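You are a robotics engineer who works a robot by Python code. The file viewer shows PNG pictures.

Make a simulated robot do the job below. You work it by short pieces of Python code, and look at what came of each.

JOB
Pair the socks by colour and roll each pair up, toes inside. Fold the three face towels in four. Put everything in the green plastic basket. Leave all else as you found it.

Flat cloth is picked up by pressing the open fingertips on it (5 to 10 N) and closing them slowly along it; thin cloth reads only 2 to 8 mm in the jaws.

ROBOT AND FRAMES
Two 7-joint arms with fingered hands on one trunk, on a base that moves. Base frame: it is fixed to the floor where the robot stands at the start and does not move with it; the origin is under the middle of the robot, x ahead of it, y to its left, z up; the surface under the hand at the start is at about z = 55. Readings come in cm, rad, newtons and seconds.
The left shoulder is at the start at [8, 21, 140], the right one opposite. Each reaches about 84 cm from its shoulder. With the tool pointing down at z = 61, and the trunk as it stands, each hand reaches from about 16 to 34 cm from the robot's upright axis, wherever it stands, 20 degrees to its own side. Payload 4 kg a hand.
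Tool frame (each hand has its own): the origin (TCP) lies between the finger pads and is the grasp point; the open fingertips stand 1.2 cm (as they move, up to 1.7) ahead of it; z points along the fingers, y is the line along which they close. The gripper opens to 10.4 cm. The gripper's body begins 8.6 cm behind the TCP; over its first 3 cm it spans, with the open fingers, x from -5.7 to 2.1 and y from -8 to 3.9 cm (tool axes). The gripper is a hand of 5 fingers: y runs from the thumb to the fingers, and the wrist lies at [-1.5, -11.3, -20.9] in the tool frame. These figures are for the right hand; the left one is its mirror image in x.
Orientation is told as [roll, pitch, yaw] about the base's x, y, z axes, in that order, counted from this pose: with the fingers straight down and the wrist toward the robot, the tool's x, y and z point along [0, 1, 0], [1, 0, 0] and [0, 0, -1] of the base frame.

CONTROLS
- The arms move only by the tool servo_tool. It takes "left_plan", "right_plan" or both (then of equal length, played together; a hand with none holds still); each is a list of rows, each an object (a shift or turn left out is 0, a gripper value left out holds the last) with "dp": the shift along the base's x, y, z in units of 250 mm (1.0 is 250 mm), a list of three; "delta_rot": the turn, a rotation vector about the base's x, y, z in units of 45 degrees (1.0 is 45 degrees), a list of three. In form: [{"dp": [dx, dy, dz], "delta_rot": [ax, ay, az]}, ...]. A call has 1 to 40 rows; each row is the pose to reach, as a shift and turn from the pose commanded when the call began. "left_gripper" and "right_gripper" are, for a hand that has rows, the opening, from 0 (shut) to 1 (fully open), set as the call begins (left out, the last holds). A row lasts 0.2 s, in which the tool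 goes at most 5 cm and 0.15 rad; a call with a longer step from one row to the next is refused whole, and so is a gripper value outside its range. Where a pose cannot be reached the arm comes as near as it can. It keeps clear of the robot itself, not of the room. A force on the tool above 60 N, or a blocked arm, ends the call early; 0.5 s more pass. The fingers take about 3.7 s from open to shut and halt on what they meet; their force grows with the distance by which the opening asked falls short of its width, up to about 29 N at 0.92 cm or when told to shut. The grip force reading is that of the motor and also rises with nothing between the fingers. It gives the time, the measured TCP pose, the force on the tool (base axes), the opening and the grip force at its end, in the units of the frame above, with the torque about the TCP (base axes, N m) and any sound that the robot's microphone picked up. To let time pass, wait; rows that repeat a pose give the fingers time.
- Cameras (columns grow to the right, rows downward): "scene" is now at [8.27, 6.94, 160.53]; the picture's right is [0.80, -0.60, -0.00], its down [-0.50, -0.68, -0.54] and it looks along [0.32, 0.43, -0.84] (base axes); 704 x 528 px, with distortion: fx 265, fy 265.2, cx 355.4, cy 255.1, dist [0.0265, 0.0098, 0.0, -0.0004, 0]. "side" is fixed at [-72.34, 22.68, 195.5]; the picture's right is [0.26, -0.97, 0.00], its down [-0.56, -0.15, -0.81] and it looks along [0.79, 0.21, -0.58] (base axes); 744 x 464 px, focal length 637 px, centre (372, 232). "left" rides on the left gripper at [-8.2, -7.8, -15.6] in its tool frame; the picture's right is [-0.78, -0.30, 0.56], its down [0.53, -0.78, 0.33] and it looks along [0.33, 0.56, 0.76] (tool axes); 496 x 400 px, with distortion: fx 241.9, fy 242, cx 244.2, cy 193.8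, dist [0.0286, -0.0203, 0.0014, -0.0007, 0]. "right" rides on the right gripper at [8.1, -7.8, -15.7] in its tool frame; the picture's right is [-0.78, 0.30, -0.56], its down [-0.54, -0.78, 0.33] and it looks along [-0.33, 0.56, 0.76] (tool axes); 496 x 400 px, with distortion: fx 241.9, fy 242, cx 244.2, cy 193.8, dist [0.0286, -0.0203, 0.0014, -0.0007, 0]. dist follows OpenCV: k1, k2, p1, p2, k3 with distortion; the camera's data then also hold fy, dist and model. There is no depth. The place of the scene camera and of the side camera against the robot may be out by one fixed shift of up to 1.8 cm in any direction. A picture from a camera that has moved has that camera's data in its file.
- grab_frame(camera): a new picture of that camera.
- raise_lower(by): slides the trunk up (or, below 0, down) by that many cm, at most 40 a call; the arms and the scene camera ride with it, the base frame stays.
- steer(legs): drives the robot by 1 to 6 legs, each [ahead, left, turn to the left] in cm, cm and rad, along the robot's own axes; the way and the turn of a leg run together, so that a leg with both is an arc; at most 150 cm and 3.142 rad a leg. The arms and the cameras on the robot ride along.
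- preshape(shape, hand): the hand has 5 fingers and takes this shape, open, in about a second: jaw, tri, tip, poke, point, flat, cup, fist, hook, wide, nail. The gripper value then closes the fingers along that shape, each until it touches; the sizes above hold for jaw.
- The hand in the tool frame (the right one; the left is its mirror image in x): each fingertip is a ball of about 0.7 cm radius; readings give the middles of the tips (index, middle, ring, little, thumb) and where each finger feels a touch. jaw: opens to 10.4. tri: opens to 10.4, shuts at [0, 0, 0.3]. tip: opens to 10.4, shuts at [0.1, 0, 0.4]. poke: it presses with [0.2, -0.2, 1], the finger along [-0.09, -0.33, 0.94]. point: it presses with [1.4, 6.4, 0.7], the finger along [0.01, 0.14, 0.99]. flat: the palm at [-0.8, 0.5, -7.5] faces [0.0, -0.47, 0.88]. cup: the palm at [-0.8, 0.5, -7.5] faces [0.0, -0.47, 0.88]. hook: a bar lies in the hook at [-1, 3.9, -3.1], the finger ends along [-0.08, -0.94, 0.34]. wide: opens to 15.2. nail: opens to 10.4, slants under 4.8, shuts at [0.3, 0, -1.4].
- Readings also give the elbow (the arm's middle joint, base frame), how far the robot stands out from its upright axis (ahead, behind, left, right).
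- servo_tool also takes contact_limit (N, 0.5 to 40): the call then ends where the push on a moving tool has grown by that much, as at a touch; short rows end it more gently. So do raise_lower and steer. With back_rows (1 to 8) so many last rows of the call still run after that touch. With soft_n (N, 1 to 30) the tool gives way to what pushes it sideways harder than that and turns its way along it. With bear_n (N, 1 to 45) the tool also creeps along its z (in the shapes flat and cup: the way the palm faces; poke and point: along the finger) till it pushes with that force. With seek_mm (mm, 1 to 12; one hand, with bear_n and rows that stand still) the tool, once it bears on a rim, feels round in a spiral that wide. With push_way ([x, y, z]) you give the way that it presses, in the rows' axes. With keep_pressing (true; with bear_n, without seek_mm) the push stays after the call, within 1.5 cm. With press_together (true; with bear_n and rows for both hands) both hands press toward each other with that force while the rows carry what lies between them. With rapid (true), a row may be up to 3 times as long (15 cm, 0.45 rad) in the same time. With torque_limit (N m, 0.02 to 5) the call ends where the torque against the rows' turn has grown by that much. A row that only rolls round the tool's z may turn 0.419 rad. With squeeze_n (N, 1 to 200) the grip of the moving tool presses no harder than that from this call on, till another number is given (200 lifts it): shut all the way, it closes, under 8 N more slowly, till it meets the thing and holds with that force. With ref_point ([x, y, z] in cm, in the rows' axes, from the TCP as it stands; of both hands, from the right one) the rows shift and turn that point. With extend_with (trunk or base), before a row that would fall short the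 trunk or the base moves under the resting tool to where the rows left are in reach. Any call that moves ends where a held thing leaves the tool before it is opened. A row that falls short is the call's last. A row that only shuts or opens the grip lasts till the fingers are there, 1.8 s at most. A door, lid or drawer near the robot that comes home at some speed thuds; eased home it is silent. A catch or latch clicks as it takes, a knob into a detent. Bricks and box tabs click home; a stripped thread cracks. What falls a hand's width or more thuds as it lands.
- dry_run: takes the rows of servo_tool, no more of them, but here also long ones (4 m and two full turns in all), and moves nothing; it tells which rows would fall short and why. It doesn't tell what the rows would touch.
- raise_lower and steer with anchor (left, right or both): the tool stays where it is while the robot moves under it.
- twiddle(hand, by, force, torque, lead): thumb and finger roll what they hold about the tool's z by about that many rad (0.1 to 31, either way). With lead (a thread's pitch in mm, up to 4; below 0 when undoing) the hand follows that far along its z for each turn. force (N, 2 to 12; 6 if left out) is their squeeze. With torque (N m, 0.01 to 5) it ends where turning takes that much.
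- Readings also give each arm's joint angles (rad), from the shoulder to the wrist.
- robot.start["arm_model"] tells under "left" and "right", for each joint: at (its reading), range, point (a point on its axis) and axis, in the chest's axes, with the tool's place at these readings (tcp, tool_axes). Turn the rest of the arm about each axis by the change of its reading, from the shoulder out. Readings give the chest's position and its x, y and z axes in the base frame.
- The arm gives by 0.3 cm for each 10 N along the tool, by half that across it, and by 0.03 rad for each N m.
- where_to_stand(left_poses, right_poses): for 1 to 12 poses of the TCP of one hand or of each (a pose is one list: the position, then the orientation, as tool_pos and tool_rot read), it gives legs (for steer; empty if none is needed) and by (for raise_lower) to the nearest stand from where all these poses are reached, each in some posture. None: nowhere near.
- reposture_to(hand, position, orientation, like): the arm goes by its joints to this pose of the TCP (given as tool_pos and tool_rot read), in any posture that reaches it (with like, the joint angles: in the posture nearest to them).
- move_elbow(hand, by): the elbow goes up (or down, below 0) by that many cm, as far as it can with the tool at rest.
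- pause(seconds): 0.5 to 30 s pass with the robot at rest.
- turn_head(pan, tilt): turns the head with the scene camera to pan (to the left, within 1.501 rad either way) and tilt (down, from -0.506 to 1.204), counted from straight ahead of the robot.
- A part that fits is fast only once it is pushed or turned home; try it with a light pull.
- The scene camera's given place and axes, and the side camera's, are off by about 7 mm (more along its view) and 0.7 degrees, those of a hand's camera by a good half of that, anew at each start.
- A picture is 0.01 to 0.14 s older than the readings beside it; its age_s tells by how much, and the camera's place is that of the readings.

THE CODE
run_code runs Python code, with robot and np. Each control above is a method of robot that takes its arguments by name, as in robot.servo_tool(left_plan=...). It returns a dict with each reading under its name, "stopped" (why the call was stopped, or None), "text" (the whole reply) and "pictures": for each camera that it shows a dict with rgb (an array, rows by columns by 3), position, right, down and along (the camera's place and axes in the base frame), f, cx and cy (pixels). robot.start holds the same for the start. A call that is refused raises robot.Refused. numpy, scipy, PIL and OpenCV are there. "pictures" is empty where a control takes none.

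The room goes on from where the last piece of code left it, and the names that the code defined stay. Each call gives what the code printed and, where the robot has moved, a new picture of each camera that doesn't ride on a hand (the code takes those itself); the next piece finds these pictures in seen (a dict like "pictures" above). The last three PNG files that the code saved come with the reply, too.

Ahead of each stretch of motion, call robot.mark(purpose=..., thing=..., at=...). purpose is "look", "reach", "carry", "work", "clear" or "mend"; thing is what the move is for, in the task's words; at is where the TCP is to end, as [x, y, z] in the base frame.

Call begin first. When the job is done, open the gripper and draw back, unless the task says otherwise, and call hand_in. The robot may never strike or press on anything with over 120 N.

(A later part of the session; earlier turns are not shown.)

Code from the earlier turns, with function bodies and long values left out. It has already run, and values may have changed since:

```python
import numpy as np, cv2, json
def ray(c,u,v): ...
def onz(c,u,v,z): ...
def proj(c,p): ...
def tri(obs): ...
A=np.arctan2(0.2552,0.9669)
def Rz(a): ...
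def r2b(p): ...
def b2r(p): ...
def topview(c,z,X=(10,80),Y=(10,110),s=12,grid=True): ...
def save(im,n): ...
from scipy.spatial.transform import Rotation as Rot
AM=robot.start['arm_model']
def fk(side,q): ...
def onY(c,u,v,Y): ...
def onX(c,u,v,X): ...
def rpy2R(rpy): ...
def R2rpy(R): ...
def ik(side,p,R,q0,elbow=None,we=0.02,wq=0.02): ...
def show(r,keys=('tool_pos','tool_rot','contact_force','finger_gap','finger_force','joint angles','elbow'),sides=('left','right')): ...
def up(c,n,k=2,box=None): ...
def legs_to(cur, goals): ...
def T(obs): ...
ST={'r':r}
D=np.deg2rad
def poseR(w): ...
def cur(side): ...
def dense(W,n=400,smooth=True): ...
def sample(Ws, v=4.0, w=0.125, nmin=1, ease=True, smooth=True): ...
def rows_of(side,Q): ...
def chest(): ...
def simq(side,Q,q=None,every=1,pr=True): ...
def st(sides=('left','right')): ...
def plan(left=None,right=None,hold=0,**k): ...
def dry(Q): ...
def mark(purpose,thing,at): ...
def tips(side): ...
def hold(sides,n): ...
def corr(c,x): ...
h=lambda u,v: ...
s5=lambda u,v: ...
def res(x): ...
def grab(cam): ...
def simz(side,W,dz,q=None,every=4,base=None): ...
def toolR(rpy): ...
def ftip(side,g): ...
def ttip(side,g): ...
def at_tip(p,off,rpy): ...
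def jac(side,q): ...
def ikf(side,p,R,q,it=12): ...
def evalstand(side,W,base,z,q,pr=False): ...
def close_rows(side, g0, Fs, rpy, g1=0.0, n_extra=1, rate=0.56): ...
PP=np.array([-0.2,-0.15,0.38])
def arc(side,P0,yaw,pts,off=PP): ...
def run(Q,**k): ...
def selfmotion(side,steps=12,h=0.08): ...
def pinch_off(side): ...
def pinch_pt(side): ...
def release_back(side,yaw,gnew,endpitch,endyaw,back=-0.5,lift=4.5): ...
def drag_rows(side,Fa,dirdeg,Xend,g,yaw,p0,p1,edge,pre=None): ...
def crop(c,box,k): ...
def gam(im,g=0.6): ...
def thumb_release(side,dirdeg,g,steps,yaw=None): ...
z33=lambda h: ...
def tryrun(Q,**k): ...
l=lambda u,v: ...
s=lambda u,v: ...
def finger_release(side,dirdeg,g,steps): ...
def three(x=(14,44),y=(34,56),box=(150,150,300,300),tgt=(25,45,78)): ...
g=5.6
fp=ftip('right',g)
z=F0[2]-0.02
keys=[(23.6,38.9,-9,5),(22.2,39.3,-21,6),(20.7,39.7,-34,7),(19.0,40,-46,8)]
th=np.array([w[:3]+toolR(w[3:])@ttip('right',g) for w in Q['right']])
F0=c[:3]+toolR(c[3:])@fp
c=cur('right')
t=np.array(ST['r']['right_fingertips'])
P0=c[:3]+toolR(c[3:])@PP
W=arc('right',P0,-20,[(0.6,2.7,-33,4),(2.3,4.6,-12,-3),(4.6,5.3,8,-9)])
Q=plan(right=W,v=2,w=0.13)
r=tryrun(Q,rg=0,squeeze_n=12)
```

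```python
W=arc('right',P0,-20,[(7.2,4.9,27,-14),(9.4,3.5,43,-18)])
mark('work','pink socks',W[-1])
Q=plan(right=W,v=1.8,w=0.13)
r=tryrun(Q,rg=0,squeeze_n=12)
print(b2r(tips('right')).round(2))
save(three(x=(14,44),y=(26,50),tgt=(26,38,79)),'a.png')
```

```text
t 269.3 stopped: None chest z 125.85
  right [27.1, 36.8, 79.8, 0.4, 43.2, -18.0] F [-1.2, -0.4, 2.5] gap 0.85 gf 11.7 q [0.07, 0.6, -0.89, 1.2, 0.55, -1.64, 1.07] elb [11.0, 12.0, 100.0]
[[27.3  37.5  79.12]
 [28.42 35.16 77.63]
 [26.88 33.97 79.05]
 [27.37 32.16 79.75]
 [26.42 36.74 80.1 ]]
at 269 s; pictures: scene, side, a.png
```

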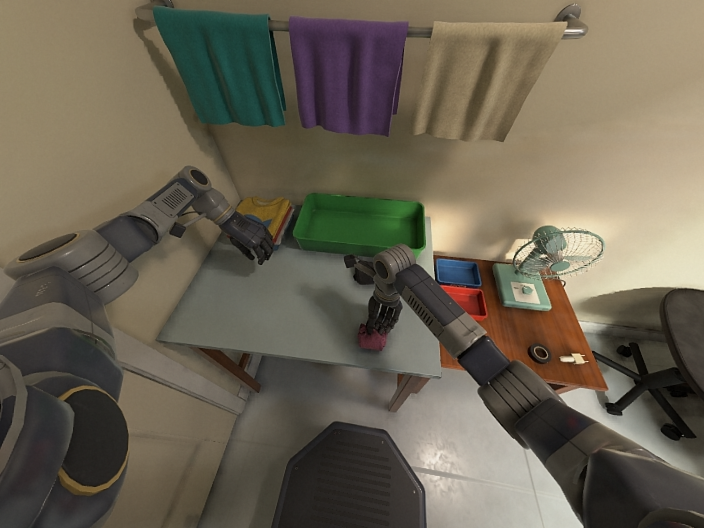

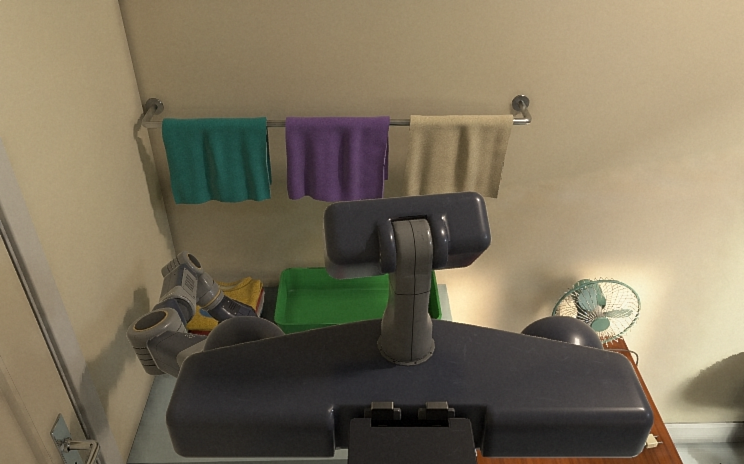

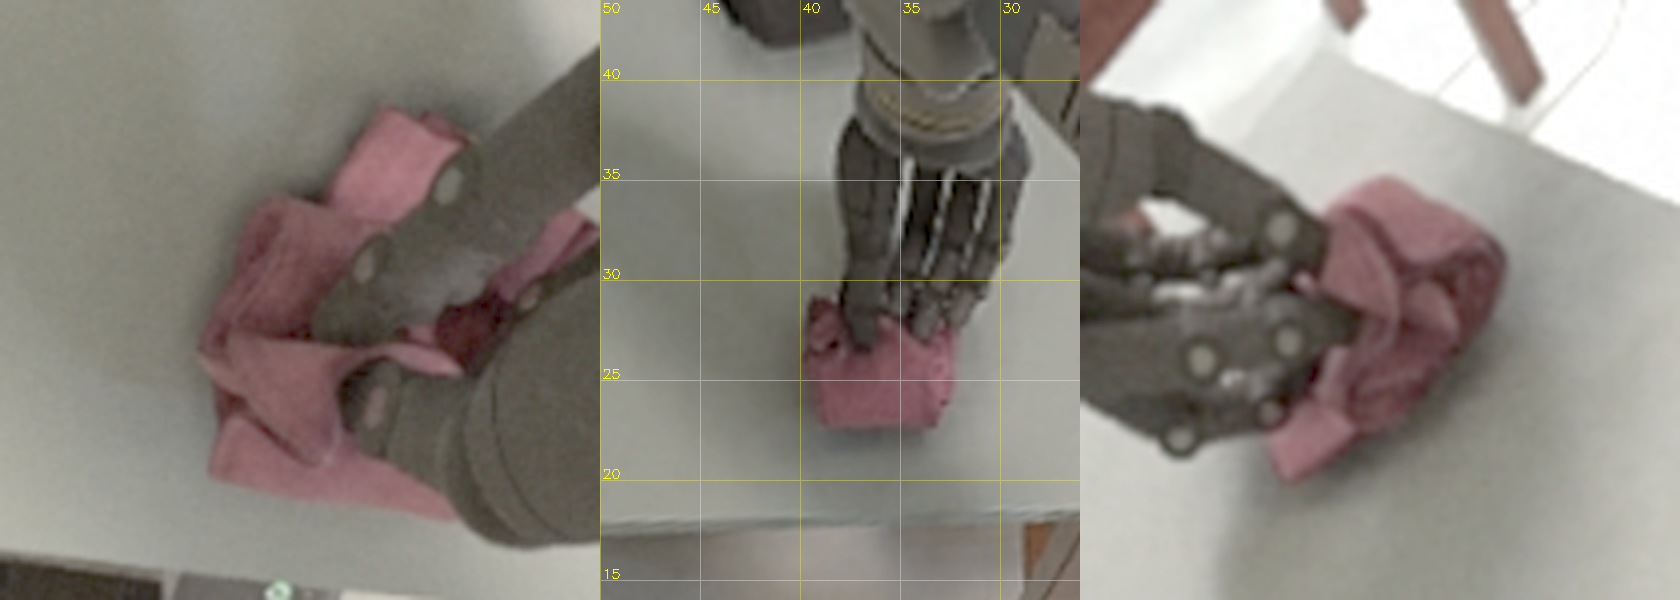

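```python
steps=[(0.05,3.95,38),(0.2,3.75,32),(0.5,3.5,25),(0.9,3.25,18),(1.35,2.95,12),(1.8,2.65,7),(2.1,2.35,3),(2.2,2.15,0),(2.2,2.9,0),(1.9,4.5,-2),(1.0,6.5,-3),(0.0,7.3,-4)]
Q=thumb_release('right',-20,1.6,steps,yaw=-15)
mark('clear','pink socks',Q['right'][-1])
r=tryrun(Q,rg=1.6)
print(b2r(tips('right')).round(2))
save(three(x=(14,44),y=(26,50),tgt=(27,36,78),box=(130,130,330,330)),'a.png')
```

```text
t 272.2 stopped: None chest z 125.85
  right [28.0, 36.3, 83.8, -0.2, -4.1, -15.0] F [0.8, 0.1, 0.1] gap 1.45 gf 0.0 q [0.22, 0.32, -1.31, 1.66, -0.39, -1.59, 1.34] elb [3.0, 11.0, 97.0]
[[29.61 36.53 83.58]
 [29.15 34.93 83.53]
 [28.71 33.27 83.95]
 [28.39 31.75 85.16]
 [26.44 36.77 83.46]]
at 272 s; pictures: scene, side, a.png
```

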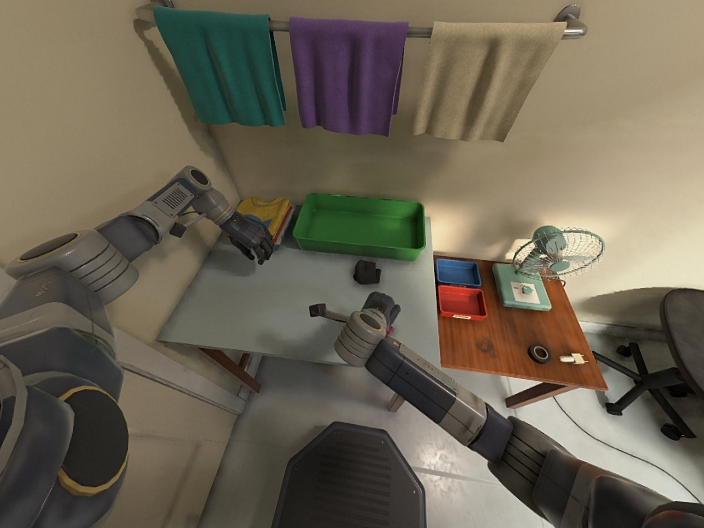

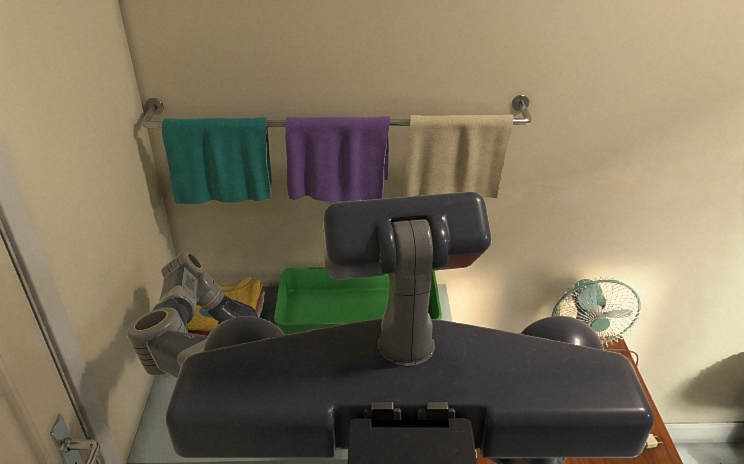

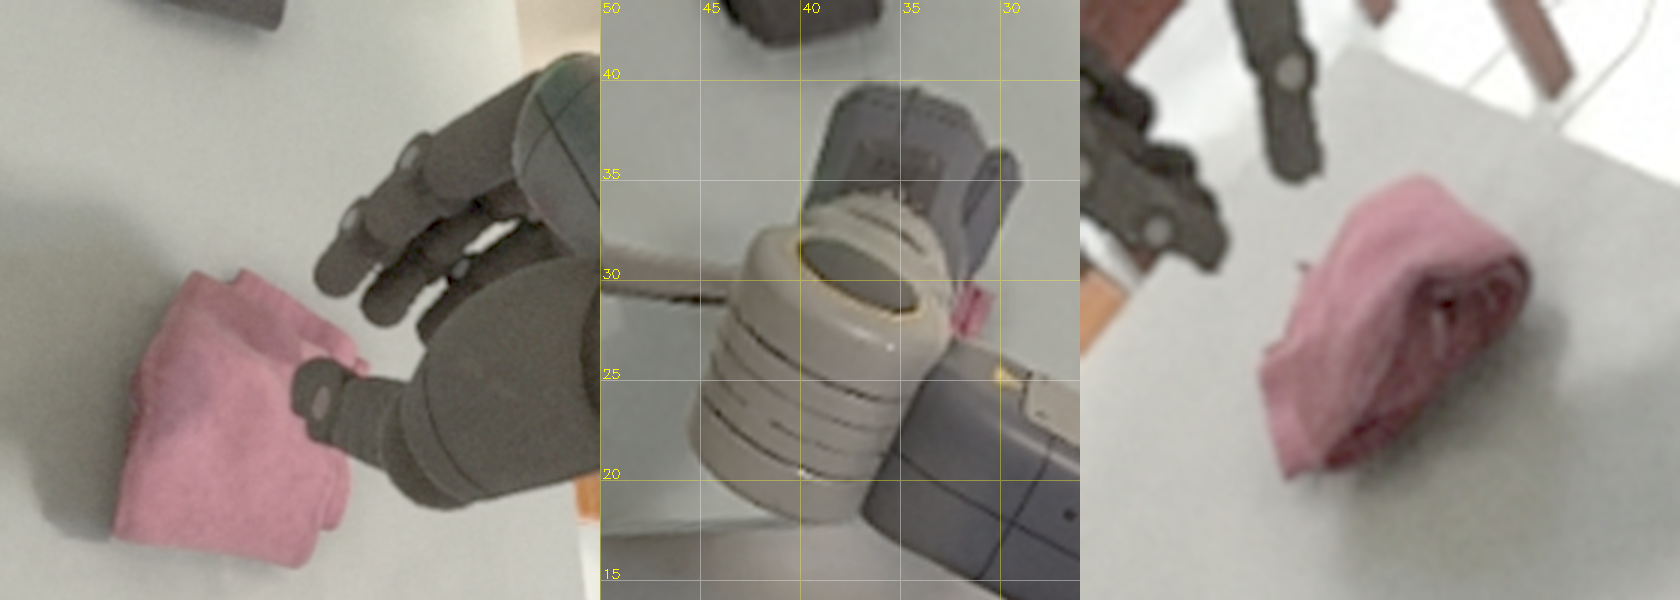

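```python
Rn=grab('right'); Ln=grab('left')
a=gam(topview(Rn,77.3,X=(18,36),Y=(26,44),s=36),0.7)
pc=proj(Ln,r2b([27,36,77.5]))[0]
b=gam(crop(Ln,(int(pc[0]-36),int(pc[1]-36),int(pc[0]+36),int(pc[1]+36)),9),0.6)
save(np.hstack([a[:648],b]),'a.png'); print(b2r(Rn['position']))
```

```text
[21.79208117 46.5755409  98.50172749]
at 272 s; pictures: a.png
```

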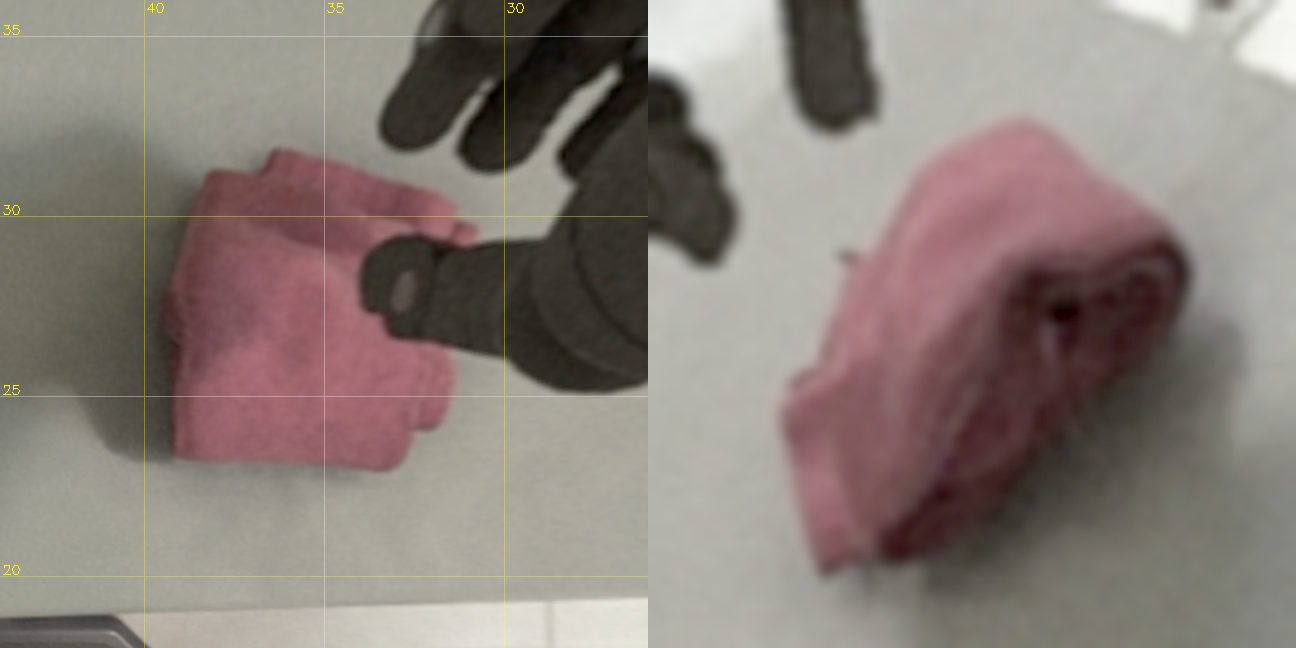

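```python
c=cur('right')
tgt=[27.0,36.3,77.5,0,0,-9]
mark('reach','pink socks',tgt)
Q={'right':np.array([np.array([np.interp(i,[0,13,17],[c[k],[27.05,36.3,81.0,0,0,-9][k],tgt[k]]) for k in range(6)]) for i in range(1,18)])}
r=tryrun(Q,rg=9.3)
print(b2r(tips('right')).round(2))
save(three(x=(14,44),y=(26,50),tgt=(27,36,78),box=(130,130,330,330)),'a.png')
```

```text
t 276.3 stopped: None chest z 125.9
  right [27.0, 36.3, 77.4, -0.3, 0.1, -9.2] F [0.6, 0.2, 1.6] gap 9.2 gf 0.1 q [0.39, 0.22, -1.4, 1.53, -0.4, -1.34, 1.25] elb [-0.0, 11.0, 96.0]
[[32.45 35.99 77.  ]
 [32.15 34.28 77.  ]
 [31.92 32.77 77.35]
 [31.28 31.31 78.88]
 [21.61 37.12 77.12]]
at 277 s; pictures: scene, side, a.png
```

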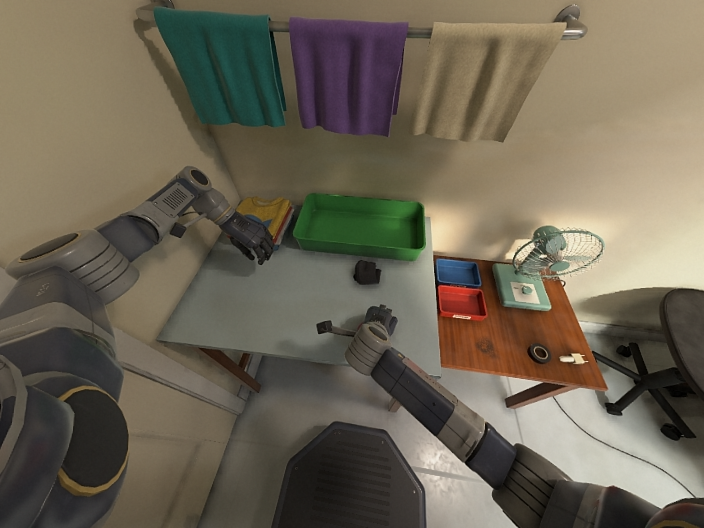

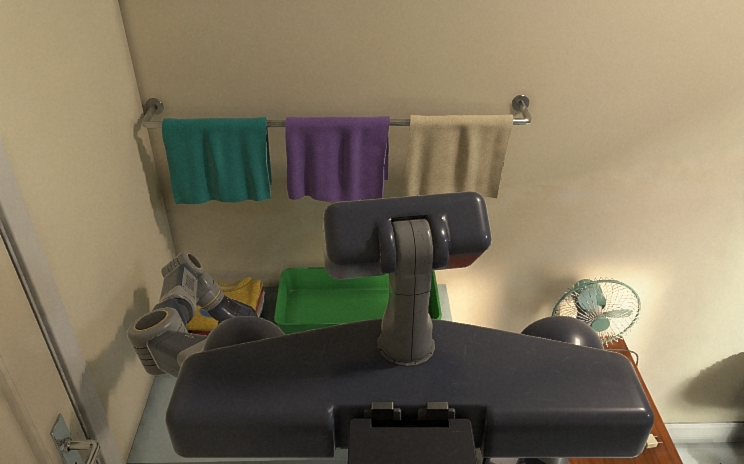

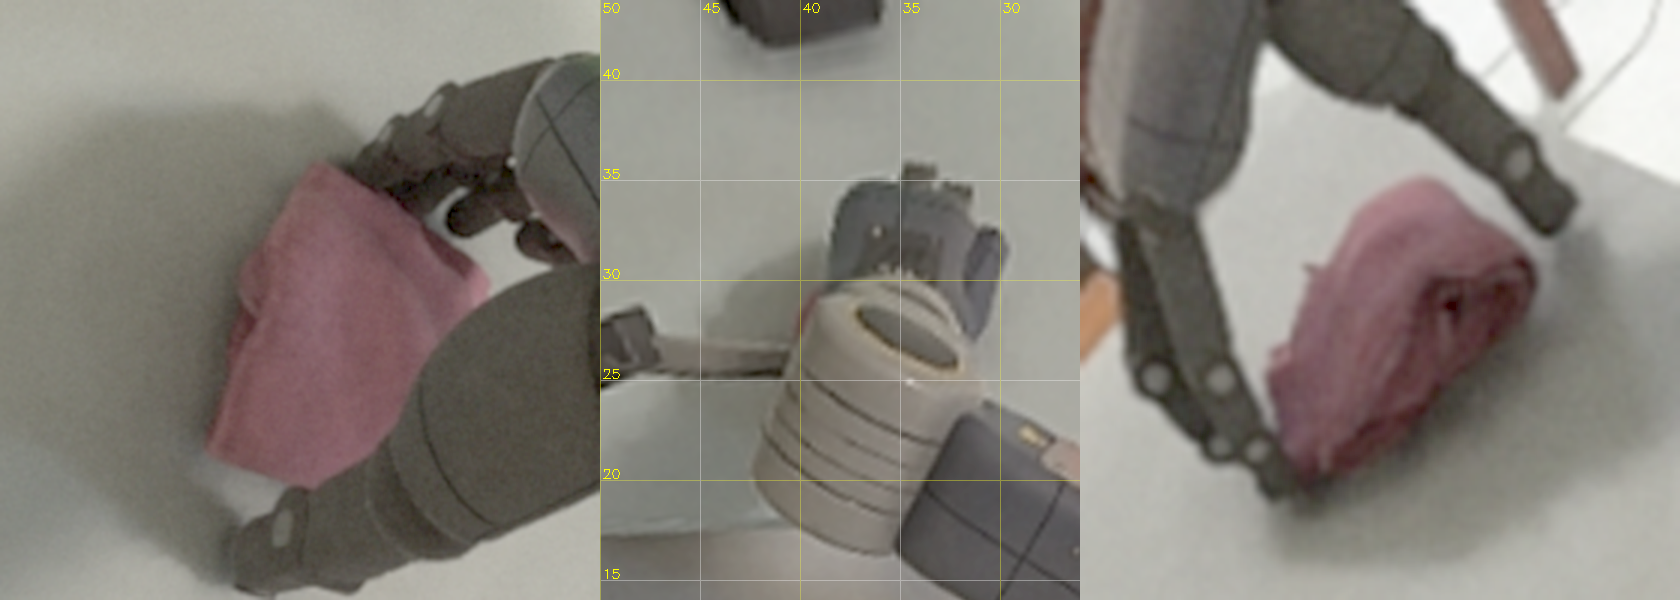

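```python
mark('reach','pink socks',cur('right'))
r=run(hold(['right'],6),rg=5.4,squeeze_n=6)
im1=three(x=(14,44),y=(26,50),tgt=(27,36,78),box=(130,130,330,330))
tgt=[43.5,27.6,77.55,0,0,0]
mark('carry','pink socks',tgt)
Q=plan(right=[[33,32,78.2,0,0,-6],[40,28.3,78.1,0,0,-2],tgt],v=3)
r=tryrun(Q,rg=5.4)
im2=three(x=(26,56),y=(20,44),tgt=(43,28,78),box=(130,130,330,330))
save(np.vstack([im1,im2]),'a.png')
```

```text
t 279.1 stopped: None chest z 125.9
  right [27.0, 36.2, 77.4, -0.3, 0.1, -9.2] F [0.7, 0.1, 1.8] gap 3.72 gf 0.9 q [0.39, 0.22, -1.4, 1.53, -0.4, -1.34, 1.25] elb [-0.0, 11.0, 96.0]
t 281.2 stopped: None chest z 125.86
  right [43.5, 27.6, 77.6, 0.1, 0.2, 0.3] F [-1.5, -0.2, 0.4] gap 2.7 gf 0.5 q [0.44, 0.6, -1.25, 1.2, 0.1, -0.96, 0.84] elb [9.0, 6.0, 101.0]
at 281 s; pictures: scene, side, a.png
```

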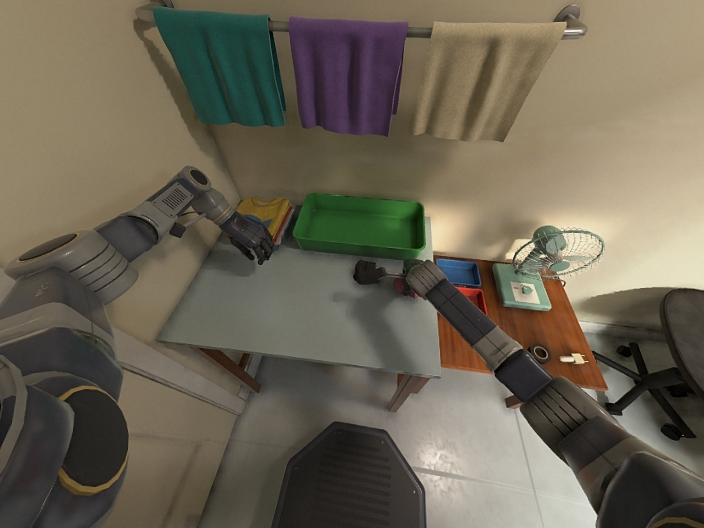

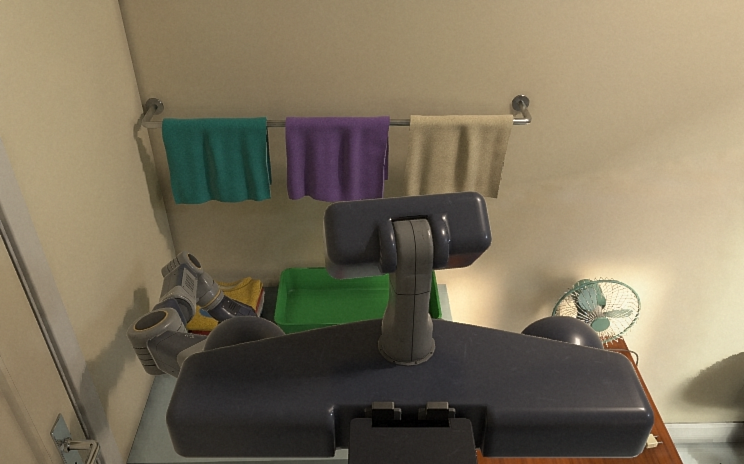

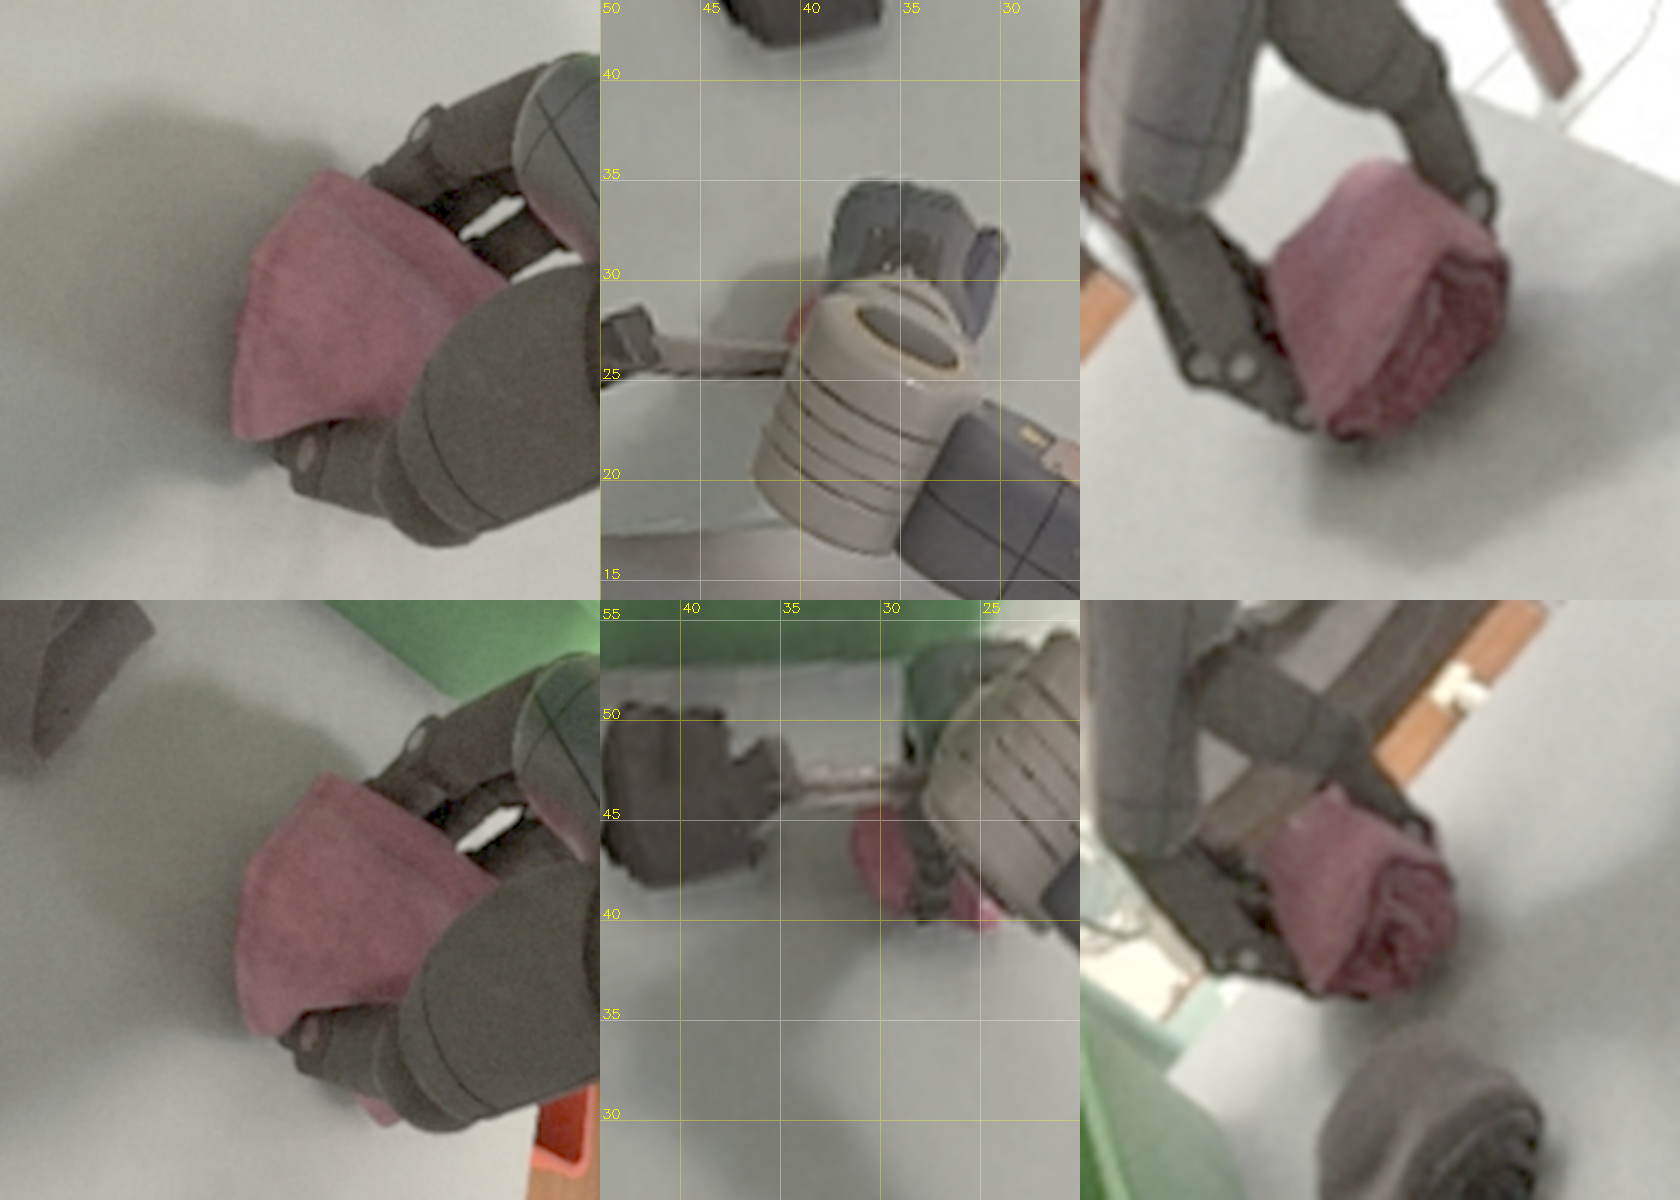

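```python
SCn=grab('scene'); Sn=grab('side')
def gridcrop(c,box,k,step=10,g_=0.7):
    im=np.ascontiguousarray(gam(crop(c,box,k),g_))
    for u in range(int(np.ceil(box[0]/step)*step),box[2],step):
        x=int((u-box[0]+0.5)*k); cv2.line(im,(x,0),(x,6),(255,0,0),1)
        if u%(2*step)==0: cv2.putText(im,str(u),(x-12,18),0,0.4,(255,0,0),1)
    for v in range(int(np.ceil(box[1]/step)*step),box[3],step):
        y=int((v-box[1]+0.5)*k); cv2.line(im,(0,y),(6,y),(255,0,0),1); cv2.putText(im,str(v),(8,y+4),0,0.4,(255,0,0),1)
    return im
save(gridcrop(SCn,(130,0,600,160),3.5),'a.png')
save(gridcrop(Sn,(130,85,545,215),4),'b.png')
print(b2r(SCn['position']),b2r(Sn['position']))
```

```text
[ -1.5759371   36.58280644 146.0814891 ] [-64.09468196  39.77198259 195.76382072]
at 281 s; pictures: a.png, b.png
```

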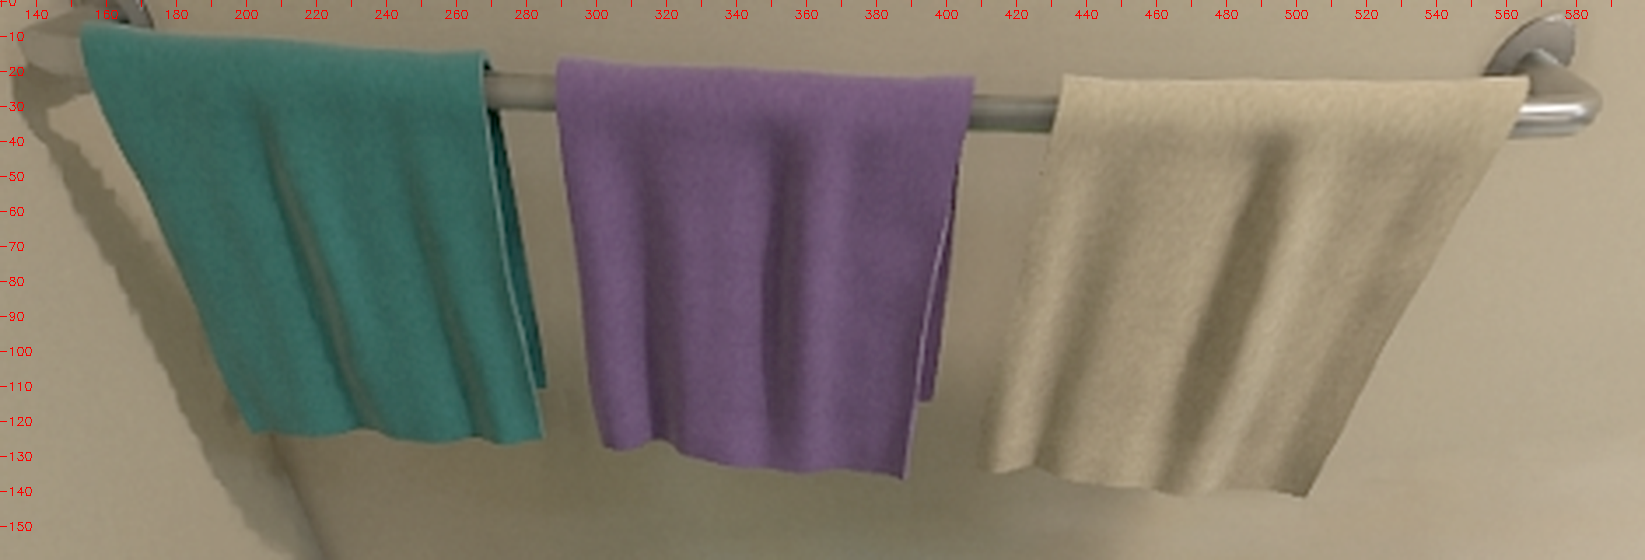

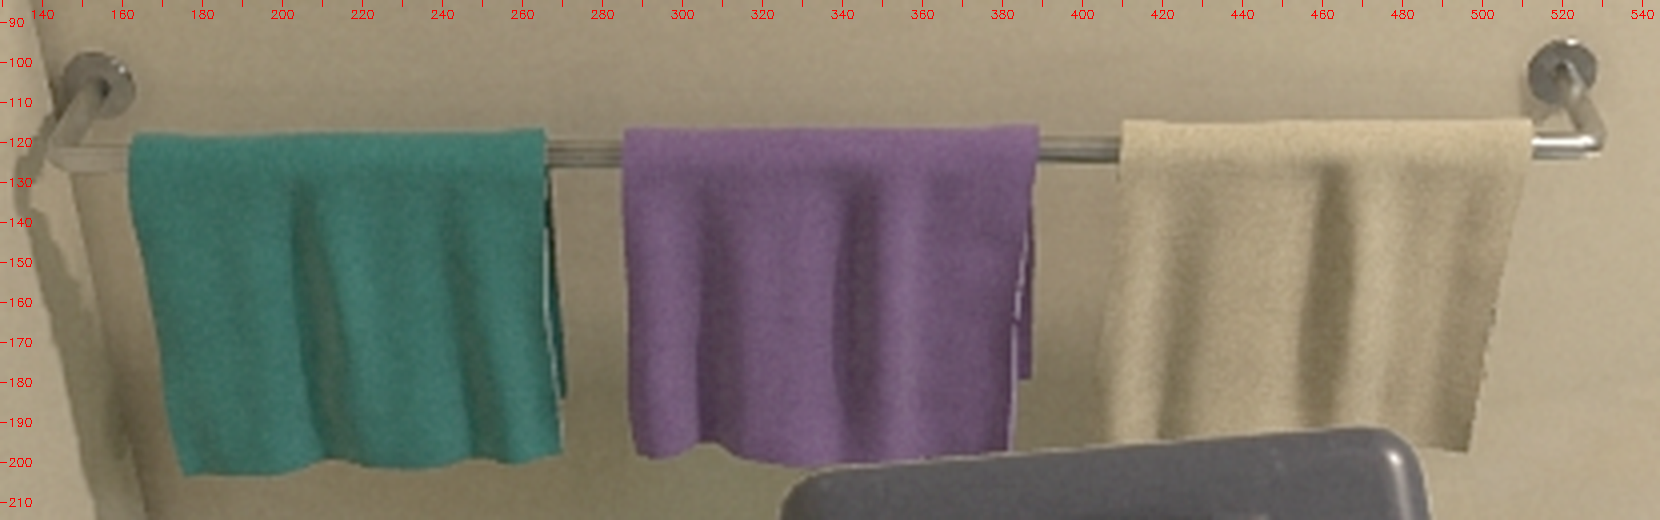

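```python
obs={'rail pR':((407.2,32.1),(389,122)),'rail bL':((430.9,32.1),(409.7,121.7)),'rail bR':((564.4,33.2),(512.3,121.3)),'rail pL':((288.6,26),(285.2,122.5)),'rail tR':((269,25.2),(266,122.7)),'rail tL':((153.8,18),(162,123.7)),
't fR':((284.5,124.5),(269.8,197.5)),'t bR':((285,110),(270.7,183.5)),'t fL':((201,122.5),(175,202.7)),'p bR':((396,114),(387,179)),'b fR':((503,141),(496.5,197)),'mountR':((568,14),(519.7,102.5))}
for k,(a,b) in obs.items(): print(k,T([(SCn,*a),(Sn,*b)]), onX(SCn,*a,66))
def P6(w):
    p,Rr=poseR(np.array(w,float)); return list(p)+list(R2rpy(Rr))
print(P6(cur('right')), ST['r']['right_tool_pos'], ST['r']['right_tool_rot'])
print([k for k in ST['r'].keys()])
```

```text
rail pR (array([ 67.6,  36.9, 131.6]), [0.03, 0.03]) [ 66.   36.8 131.9]
rail bL (array([ 67.4,  32.2, 131.7]), [0.07, 0.07]) [ 66.   32.3 132. ]
rail bR (array([ 66.4,   9. , 132.3]), [0.28, 0.28]) [ 66.    8.9 132.2]
rail pL (array([ 65.6,  60.3, 132.1]), [0.32, 0.32]) [ 66.   60.7 131.8]
rail tR (array([ 65.9,  64.6, 131.9]), [0.25, 0.25]) [ 66.   64.8 131.7]
rail tL (array([ 63.8,  87.4, 132.2]), [0.63, 0.63]) [ 66.   89.7 131.2]
t fR (array([ 64.5,  65.2, 112.9]), [0.16, 0.16]) [ 66.  66. 112.]
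t bR (array([ 66.3,  64.9, 115.8]), [0.2, 0.2]) [ 66.   65.  115.7]
t fL (array([ 63.5,  87.9, 111.9]), [0.24, 0.24]) [ 66.   90.  110.3]
p bR (array([ 69.5,  37. , 115.4]), [0.03, 0.03]) [ 66.   37.  116.9]
b fR (array([ 66.3,  10.4, 112.3]), [0.11, 0.11]) [ 66.   10.4 112.3]
mountR (array([ 75.3,   6.1, 133. ]), [0.07, 0.07]) [ 66.    9.8 134.6]
[np.float64(34.98), np.float64(37.79), np.float64(77.61), np.float64(0.0020000000000000018), np.float64(0.004000000000000226), np.float64(0.26399999999999996)] [34.98, 37.79, 77.61] [0.002, 0.004, 0.264]
['stopped', 'text', 'clock', 'left_tool_pos', 'left_tool_rot', 'left_contact_force', 'left_moment', 'left_finger_gap', 'left_finger_force', 'left_shape', 'left_fingertips', 'left_joint angles', 'left_elbow', 'right_tool_pos', 'right_tool_rot', 'right_contact_force', 'right_moment', 'right_finger_gap', 'right_finger_force', 'right_shape', 'right_fingertips', 'right_joint angles', 'right_elbow', "right joints allow a turn about the tool's z of", 'trunk travel left (down, up)', 'robot x, y, heading', 'stands out', 'chest position', 'chest axes', 'head pan, tilt', 'pictures']
at 281 s; pictures: none, as the robot has not moved
```

```python
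for s_ in ('left','right'):
    p,Rt,pts=fk(s_,np.array(ST['r'][s_+'_joint angles'])); print(s_,pts.round(1).tolist(),p.round(1))
    print(np.linalg.norm(pts[3]-pts[1]),np.linalg.norm(pts[5]-pts[3]),np.linalg.norm(pts[6]-pts[3]),np.linalg.norm(p-pts[5]))
print(ST['r']['chest position'],ST['r']['chest axes'],ST['r']['robot x, y, heading'],ST['r']['stands out'],ST['r']['trunk travel left (down, up)'])
print(AM['left']['range'],AM['right']['range'])
def rail_pose(side,Yc,sp=9.0,pit=-62,rl=12,X=66.5,Z=132):
    sg=1 if side=='left' else -1
    # rotate about tool y so that the wrist goes outward
    R0_=toolR([0,pit,0]); Rr=R0_@Rot.from_rotvec([0,D(rl)*sg,0]).as_matrix()
    return [X,Yc+sg*sp,Z]+list(np.rad2deg(R2rpy(Rr))),Rr
for s_ in ('left','right'):
    w,Rr=rail_pose(s_,20.6); print(s_,np.round(w,1),(Rr@np.array([0,-11.3,-20.9])).round(1))
```

```text
left [[7.7, 20.8, 7.0], [7.7, 20.8, 0.0], [14.1, 26.4, -3.0], [27.7, 40.8, -10.2], [37.3, 41.0, -12.3], [56.5, 45.3, -17.7], [55.7, 41.2, -23.3]] [ 52.9  34.5 -38.7]
30.06905131240695 30.064964974277043 30.91513246289567 23.850886100079048
right [[7.7, -21.2, 7.0], [7.8, -21.2, -0.0], [12.4, -23.3, -7.4], [21.9, -29.8, -25.1], [28.9, -23.0, -24.6], [44.8, -10.4, -27.2], [49.0, -10.4, -32.7]] [ 56.2  -8.9 -48.1]
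30.064315801999744 30.0661929401242 34.20176643909954 23.847012168497525
[-21.59, 31.59, 125.86] [[0.9654, 0.2607, -0.0029], [-0.2607, 0.9654, -0.0009], [0.0026, 0.0016, 1.0]] [-21.96, 31.27, 0.263] [62.0, 27.0, 51.0, 37.0] [-63.4, 20.6]
[[-1.8675, 1.8675], [-1.15192, 2.16421], [-2.56563, 2.56563], [0.03491, 2.56563], [-2.86234, 2.86234], [-2.00713, 2.00713], [-3.00197, 3.00197]] [[-1.8675, 1.8675], [-1.15192, 2.16421], [-2.56563, 2.56563], [0.03491, 2.56563], [-2.86234, 2.86234], [-2.00713, 2.00713], [-3.00197, 3.00197]]
left [ 66.5  29.6 132.   12.  -62.    0. ] [-23.4  -4.3  -0.4]
right [ 66.5  11.6 132.  -12.  -62.   -0. ] [-23.4   4.3  -0.4]
at 281 s; pictures: none, as the robot has not moved
```

```python
def pair(X,Yc,Z,pit,sp=9.0,rl=12,yaw=0):
    return [X,Yc+sp,Z,-rl,pit,yaw],[X,Yc-sp,Z,rl,pit,yaw]
def dry2(Ls,Rs,n=900):
    d=robot.dry_run(left_plan=rows_of('left',np.array(Ls,float)),right_plan=rows_of('right',np.array(Rs,float))); print(len(Ls),d['text'][:n]); return d
Yc=20.6; Yw=31.3
ch=[([44,55,100,0,-15,-70],[42,25,90,0,-10,0]),([48,38,122,-6,-45,-25],[48,14,120,6,-45,0]),pair(56,Yc,137,-62),pair(66.5,Yc,132,-62),pair(45,Yc+3,135,-62),pair(39,Yw,110,-48),pair(38.5,Yw,97,-46),pair(28,Yw,87,-46),pair(18.3,Yw,76.8,-46),pair(15,Yw,80,-46)]
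Ls=[a for a,b in ch]; Rs=[b for a,b in ch]
dry2(Ls,Rs)
for near in ('left','right'):
    xl,xr=(20.6,32.5) if near=='left' else (32.5,20.6)
    L2=[[20,Yw+10,88,-5,-20,-40],[xl,Yw+3,83,0,0,-90],[xl,Yw,77.4,0,0,-90],[xl,Yw,89,0,0,-90],[xl,Yw-11,79,0,30,-90]]
    R2=[[20,Yw-10,88,5,-20,40],[xr,Yw-3,83,0,0,90],[xr,Yw,77.4,0,0,90],[xr,Yw,89,0,0,90],[xr,Yw-11,79,0,-30,90]]
    dry2(Ls+L2,Rs+R2)
```

```text
10 every row is in reach
left fingertips at the last pose, as now bent (base frame): [[5.6, 42.5, 80.9], [5.4, 44.1, 80.6], [5.0, 45.8, 80.7], [4.0, 47.3, 81.4], [3.4, 42.5, 78.6]]
right fingertips at the last pose, as now bent (base frame): [[10.3, 26.5, 81.3], [10.9, 24.9, 81.0], [10.9, 23.2, 80.6], [10.8, 21.3, 81.4], [7.5, 25.1, 78.1]]
15 left hand would fall short: row 15 (row 15: the arm would meet the other arm; short by 1.2 cm and 0.052 rad; the last pose is in reach with the trunk moved by 10.0 cm; with extend_with the robot looks for a place from which the rows are in reach)
right hand would fall short: row 12, 13, 14, 15 (row 12: joint 1 at its end (1 is at the shoulder); short by 5.7 cm and 0.349 rad; another posture of the arm reaches the last pose; with extend_with the robot looks for a place from which the rows are in reach)
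left fingertips at the last pose, as now bent (base frame): [[14.4, 23.7, 77.9], [16.1, 24.1, 77.9], [17.8, 24.3, 78.2], [19.3, 24.0, 79.2], [14.3, 26.4, 79.5]]
right fingertips at the last pose, as now bent (base frame): [[25.2, 29.7, 79.7], [26.8, 30.1, 79.6], [28.5, 29.9, 79.7], [30.2, 29.8, 80.9], [26.7, 26.2, 77.5]]
15 right hand would fall short: row 14 (row 14: joint 1 at its end (1 is at the shoulder); short by 6.8 cm and 0.0 rad; another posture of the arm reaches the last pose; with extend_with the robot looks for a place from which the rows are in reach)
left fingertips at the last pose, as now bent (base frame): [[25.9, 26.7, 77.9], [27.6, 27.1, 77.9], [29.3, 27.3, 78.2], [30.8, 27.0, 79.2], [25.8, 29.4, 79.5]]
right fingertips at the last pose, as now bent (base frame): [[13.7, 26.7, 79.7], [15.3, 27.1, 79.6], [17.0, 26.8, 79.7], [18.7, 26.8, 80.9], [15.2, 23.1, 77.5]]
at 281 s; pictures: scene, side
```

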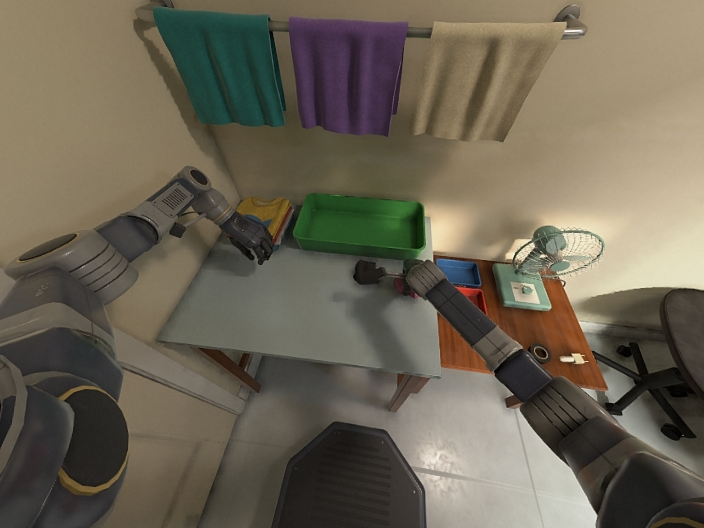

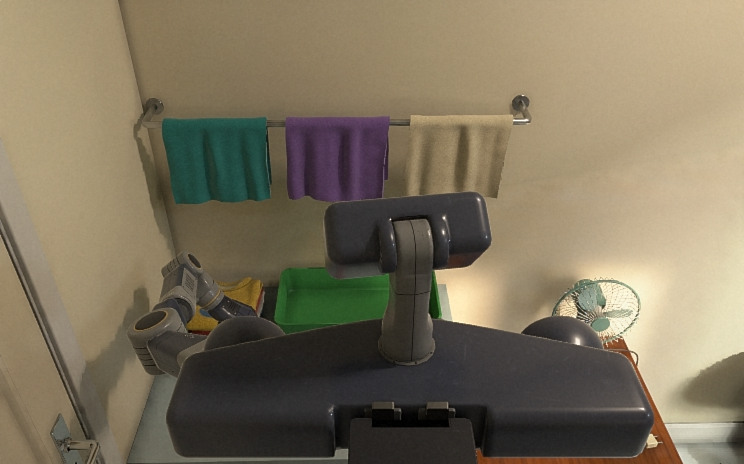

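```python
import re
def toStand(W,bx,by,hd,cz):
    # express poses meant for the stand (bx,by,hd,cz) as poses for the present stand
    r=ST['r']; x,y,h=r['robot x, y, heading']; b0=b2r([x,y,0]); h0=h-A; z0=r['chest position'][2]
    out=[]
    for w in W:
        w=np.array(w,float); p=Rz(h0-D(hd))@(w[:3]-[bx,by,cz])+[b0[0],b0[1],z0]
        out.append(list(p)+[w[3],w[4],w[5]+np.rad2deg(h0)-hd])
    return out
def short(d):
    t=d['text']
    if t.startswith('every'): return 'OK'
    return ' | '.join(re.sub(r'; (with extend|another|the last pose).*','',l).replace('hand would fall short','') for l in t.split('\n') if 'short' in l)
def dryS(Ls,Rs,stand,pre=None):
    L_=toStand(Ls,*stand); R_=toStand(Rs,*stand)
    if pre: L_=pre[0]+L_; R_=pre[1]+R_
    return short(robot.dry_run(left_plan=rows_of('left',np.array(L_,float)),right_plan=rows_of('right',np.array(R_,float))))
pre=([[44,55,100,0,-15,-70],[48,44,122,-6,-45,-25]],[[42,25,90,0,-10,0],[48,20,120,6,-45,0]])
def chain(Yc,Yw,near,dirn,tilt=25):
    ch=[pair(56,Yc,137,-62),pair(66.5,Yc,132,-62),pair(45,(2*Yc+Yw)/3,135,-62),pair(39,Yw,110,-48),pair(38.5,Yw,97,-46),pair(28,Yw,87,-46),pair(18.3,Yw,76.8,-46),pair(16,Yw,81,-46)]
    Ls=[a for a,b in ch]; Rs=[b for a,b in ch]
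    xl,xr=(20.6,32.5) if near=='left' else (32.5,20.6)
    Ls+=[[(16+xl)/2,Yw+10,85,-5,-20,-40],[xl,Yw+3,83,0,0,-90],[xl,Yw,77.4,0,0,-90],[xl,Yw,89,0,0,-90],[xl,Yw+dirn*11,79,0,-dirn*tilt,-90]]
    Rs+=[[(16+xr)/2,Yw-10,85,5,-20,40],[xr,Yw-3,83,0,0,90],[xr,Yw,77.4,0,0,90],[xr,Yw,89,0,0,90],[xr,Yw+dirn*11,79,0,dirn*tilt,90]]
    return Ls,Rs
for cz in (126,132,138):
  for by in (36,28):
    for bx in (-13.2,-18):
      for near in ('left','right'):
        print(cz,by,bx,near,dryS(*chain(20.6,31.3,near,-1),(bx,by,0,cz),pre))
```

```text
126 36 -13.2 left right : row 12, 13, 14, 15 (row 12: joint 1 at its end (1 is at the shoulder); short by 4.8 cm and 0.401 rad
126 36 -13.2 right OK
126 36 -18 left left : row 15 (row 15: the arm would meet the other arm; short by 0.5 cm and 0.017 rad | right : row 12, 13, 14, 15 (row 12: joint 1 at its end (1 is at the shoulder); short by 6.8 cm and 0.576 rad
126 36 -18 right left : row 15 (row 15: joint 4 at its end (1 is at the shoulder); short by 1.0 cm and 0.035 rad | right : row 12, 13, 14, 15 (row 12: joint 1 at its end (1 is at the shoulder); short by 1.6 cm and 0.192 rad
126 28 -13.2 left OK
126 28 -13.2 right left : row 12, 13, 14, 15 (row 12: joint 1 at its end (1 is at the shoulder); short by 5.0 cm and 0.419 rad
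126 28 -18 left left : row 12, 13, 14, 15 (row 12: joint 1 at its end (1 is at the shoulder); short by 1.8 cm and 0.227 rad
126 28 -18 right left : row 12, 13, 14, 15 (row 12: joint 1 at its end (1 is at the shoulder); short by 7.1 cm and 0.593 rad
132 36 -13.2 left right : row 12, 13, 14, 15 (row 12: joint 1 at its end (1 is at the shoulder); short by 4.6 cm and 0.384 rad
132 36 -13.2 right OK
132 36 -18 left right : row 15 (row 15: joint 4 at its end (1 is at the shoulder); short by 0.3 cm and 0.017 rad
132 36 -18 right left : row 15 (row 15: joint 4 at its end (1 is at the shoulder); short by 3.3 cm and 0.105 rad
132 28 -13.2 left OK
132 28 -13.2 right left : row 12, 13, 14, 15 (row 12: joint 1 at its end (1 is at the shoulder); short by 4.9 cm and 0.401 rad
132 28 -18 left left : row 15 (row 15: the arm would meet the other arm; short by 0.5 cm and 0.017 rad
132 28 -18 right OK
138 36 -13.2 left right : row 15 (row 15: joint 4 at its end (1 is at the shoulder); short by 1.0 cm and 0.035 rad
138 36 -13.2 right left : row 15 (row 15: joint 4 at its end (1 is at the shoulder); short by 3.1 cm and 0.087 rad
138 36 -18 left right : row 15 (row 15: joint 4 at its end (1 is at the shoulder); short by 4.1 cm and 0.14 rad
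138 36 -18 right left : row 13, 15 (row 13: joint 4 at its end (1 is at the shoulder); short by 1.2 cm and 0.0 rad
138 28 -13.2 left left : row 15 (row 15: the arm would meet the other arm; short by 0.3 cm and 0.017 rad
138 28 -13.2 right left : row 12, 13, 14, 15 (row 12: joint 1 at its end (1 is at the shoulder); short by 5.2 cm and 0.436 rad
138 28 -18 left left : row 15 (row 15: the arm would meet the other arm; short by 0.5 cm and 0.017 rad | right : row 12, 13, 14, 15 (row 12: joint 1 at its end (1 is at the shoulder); short by 8.3 cm and 0.698 rad
138 28 -18 right left : row 15 (row 15: joint 4 at its end (1 is at the shoulder); short by 2.6 cm and 0.07 rad
at 281 s; pictures: scene, side
```

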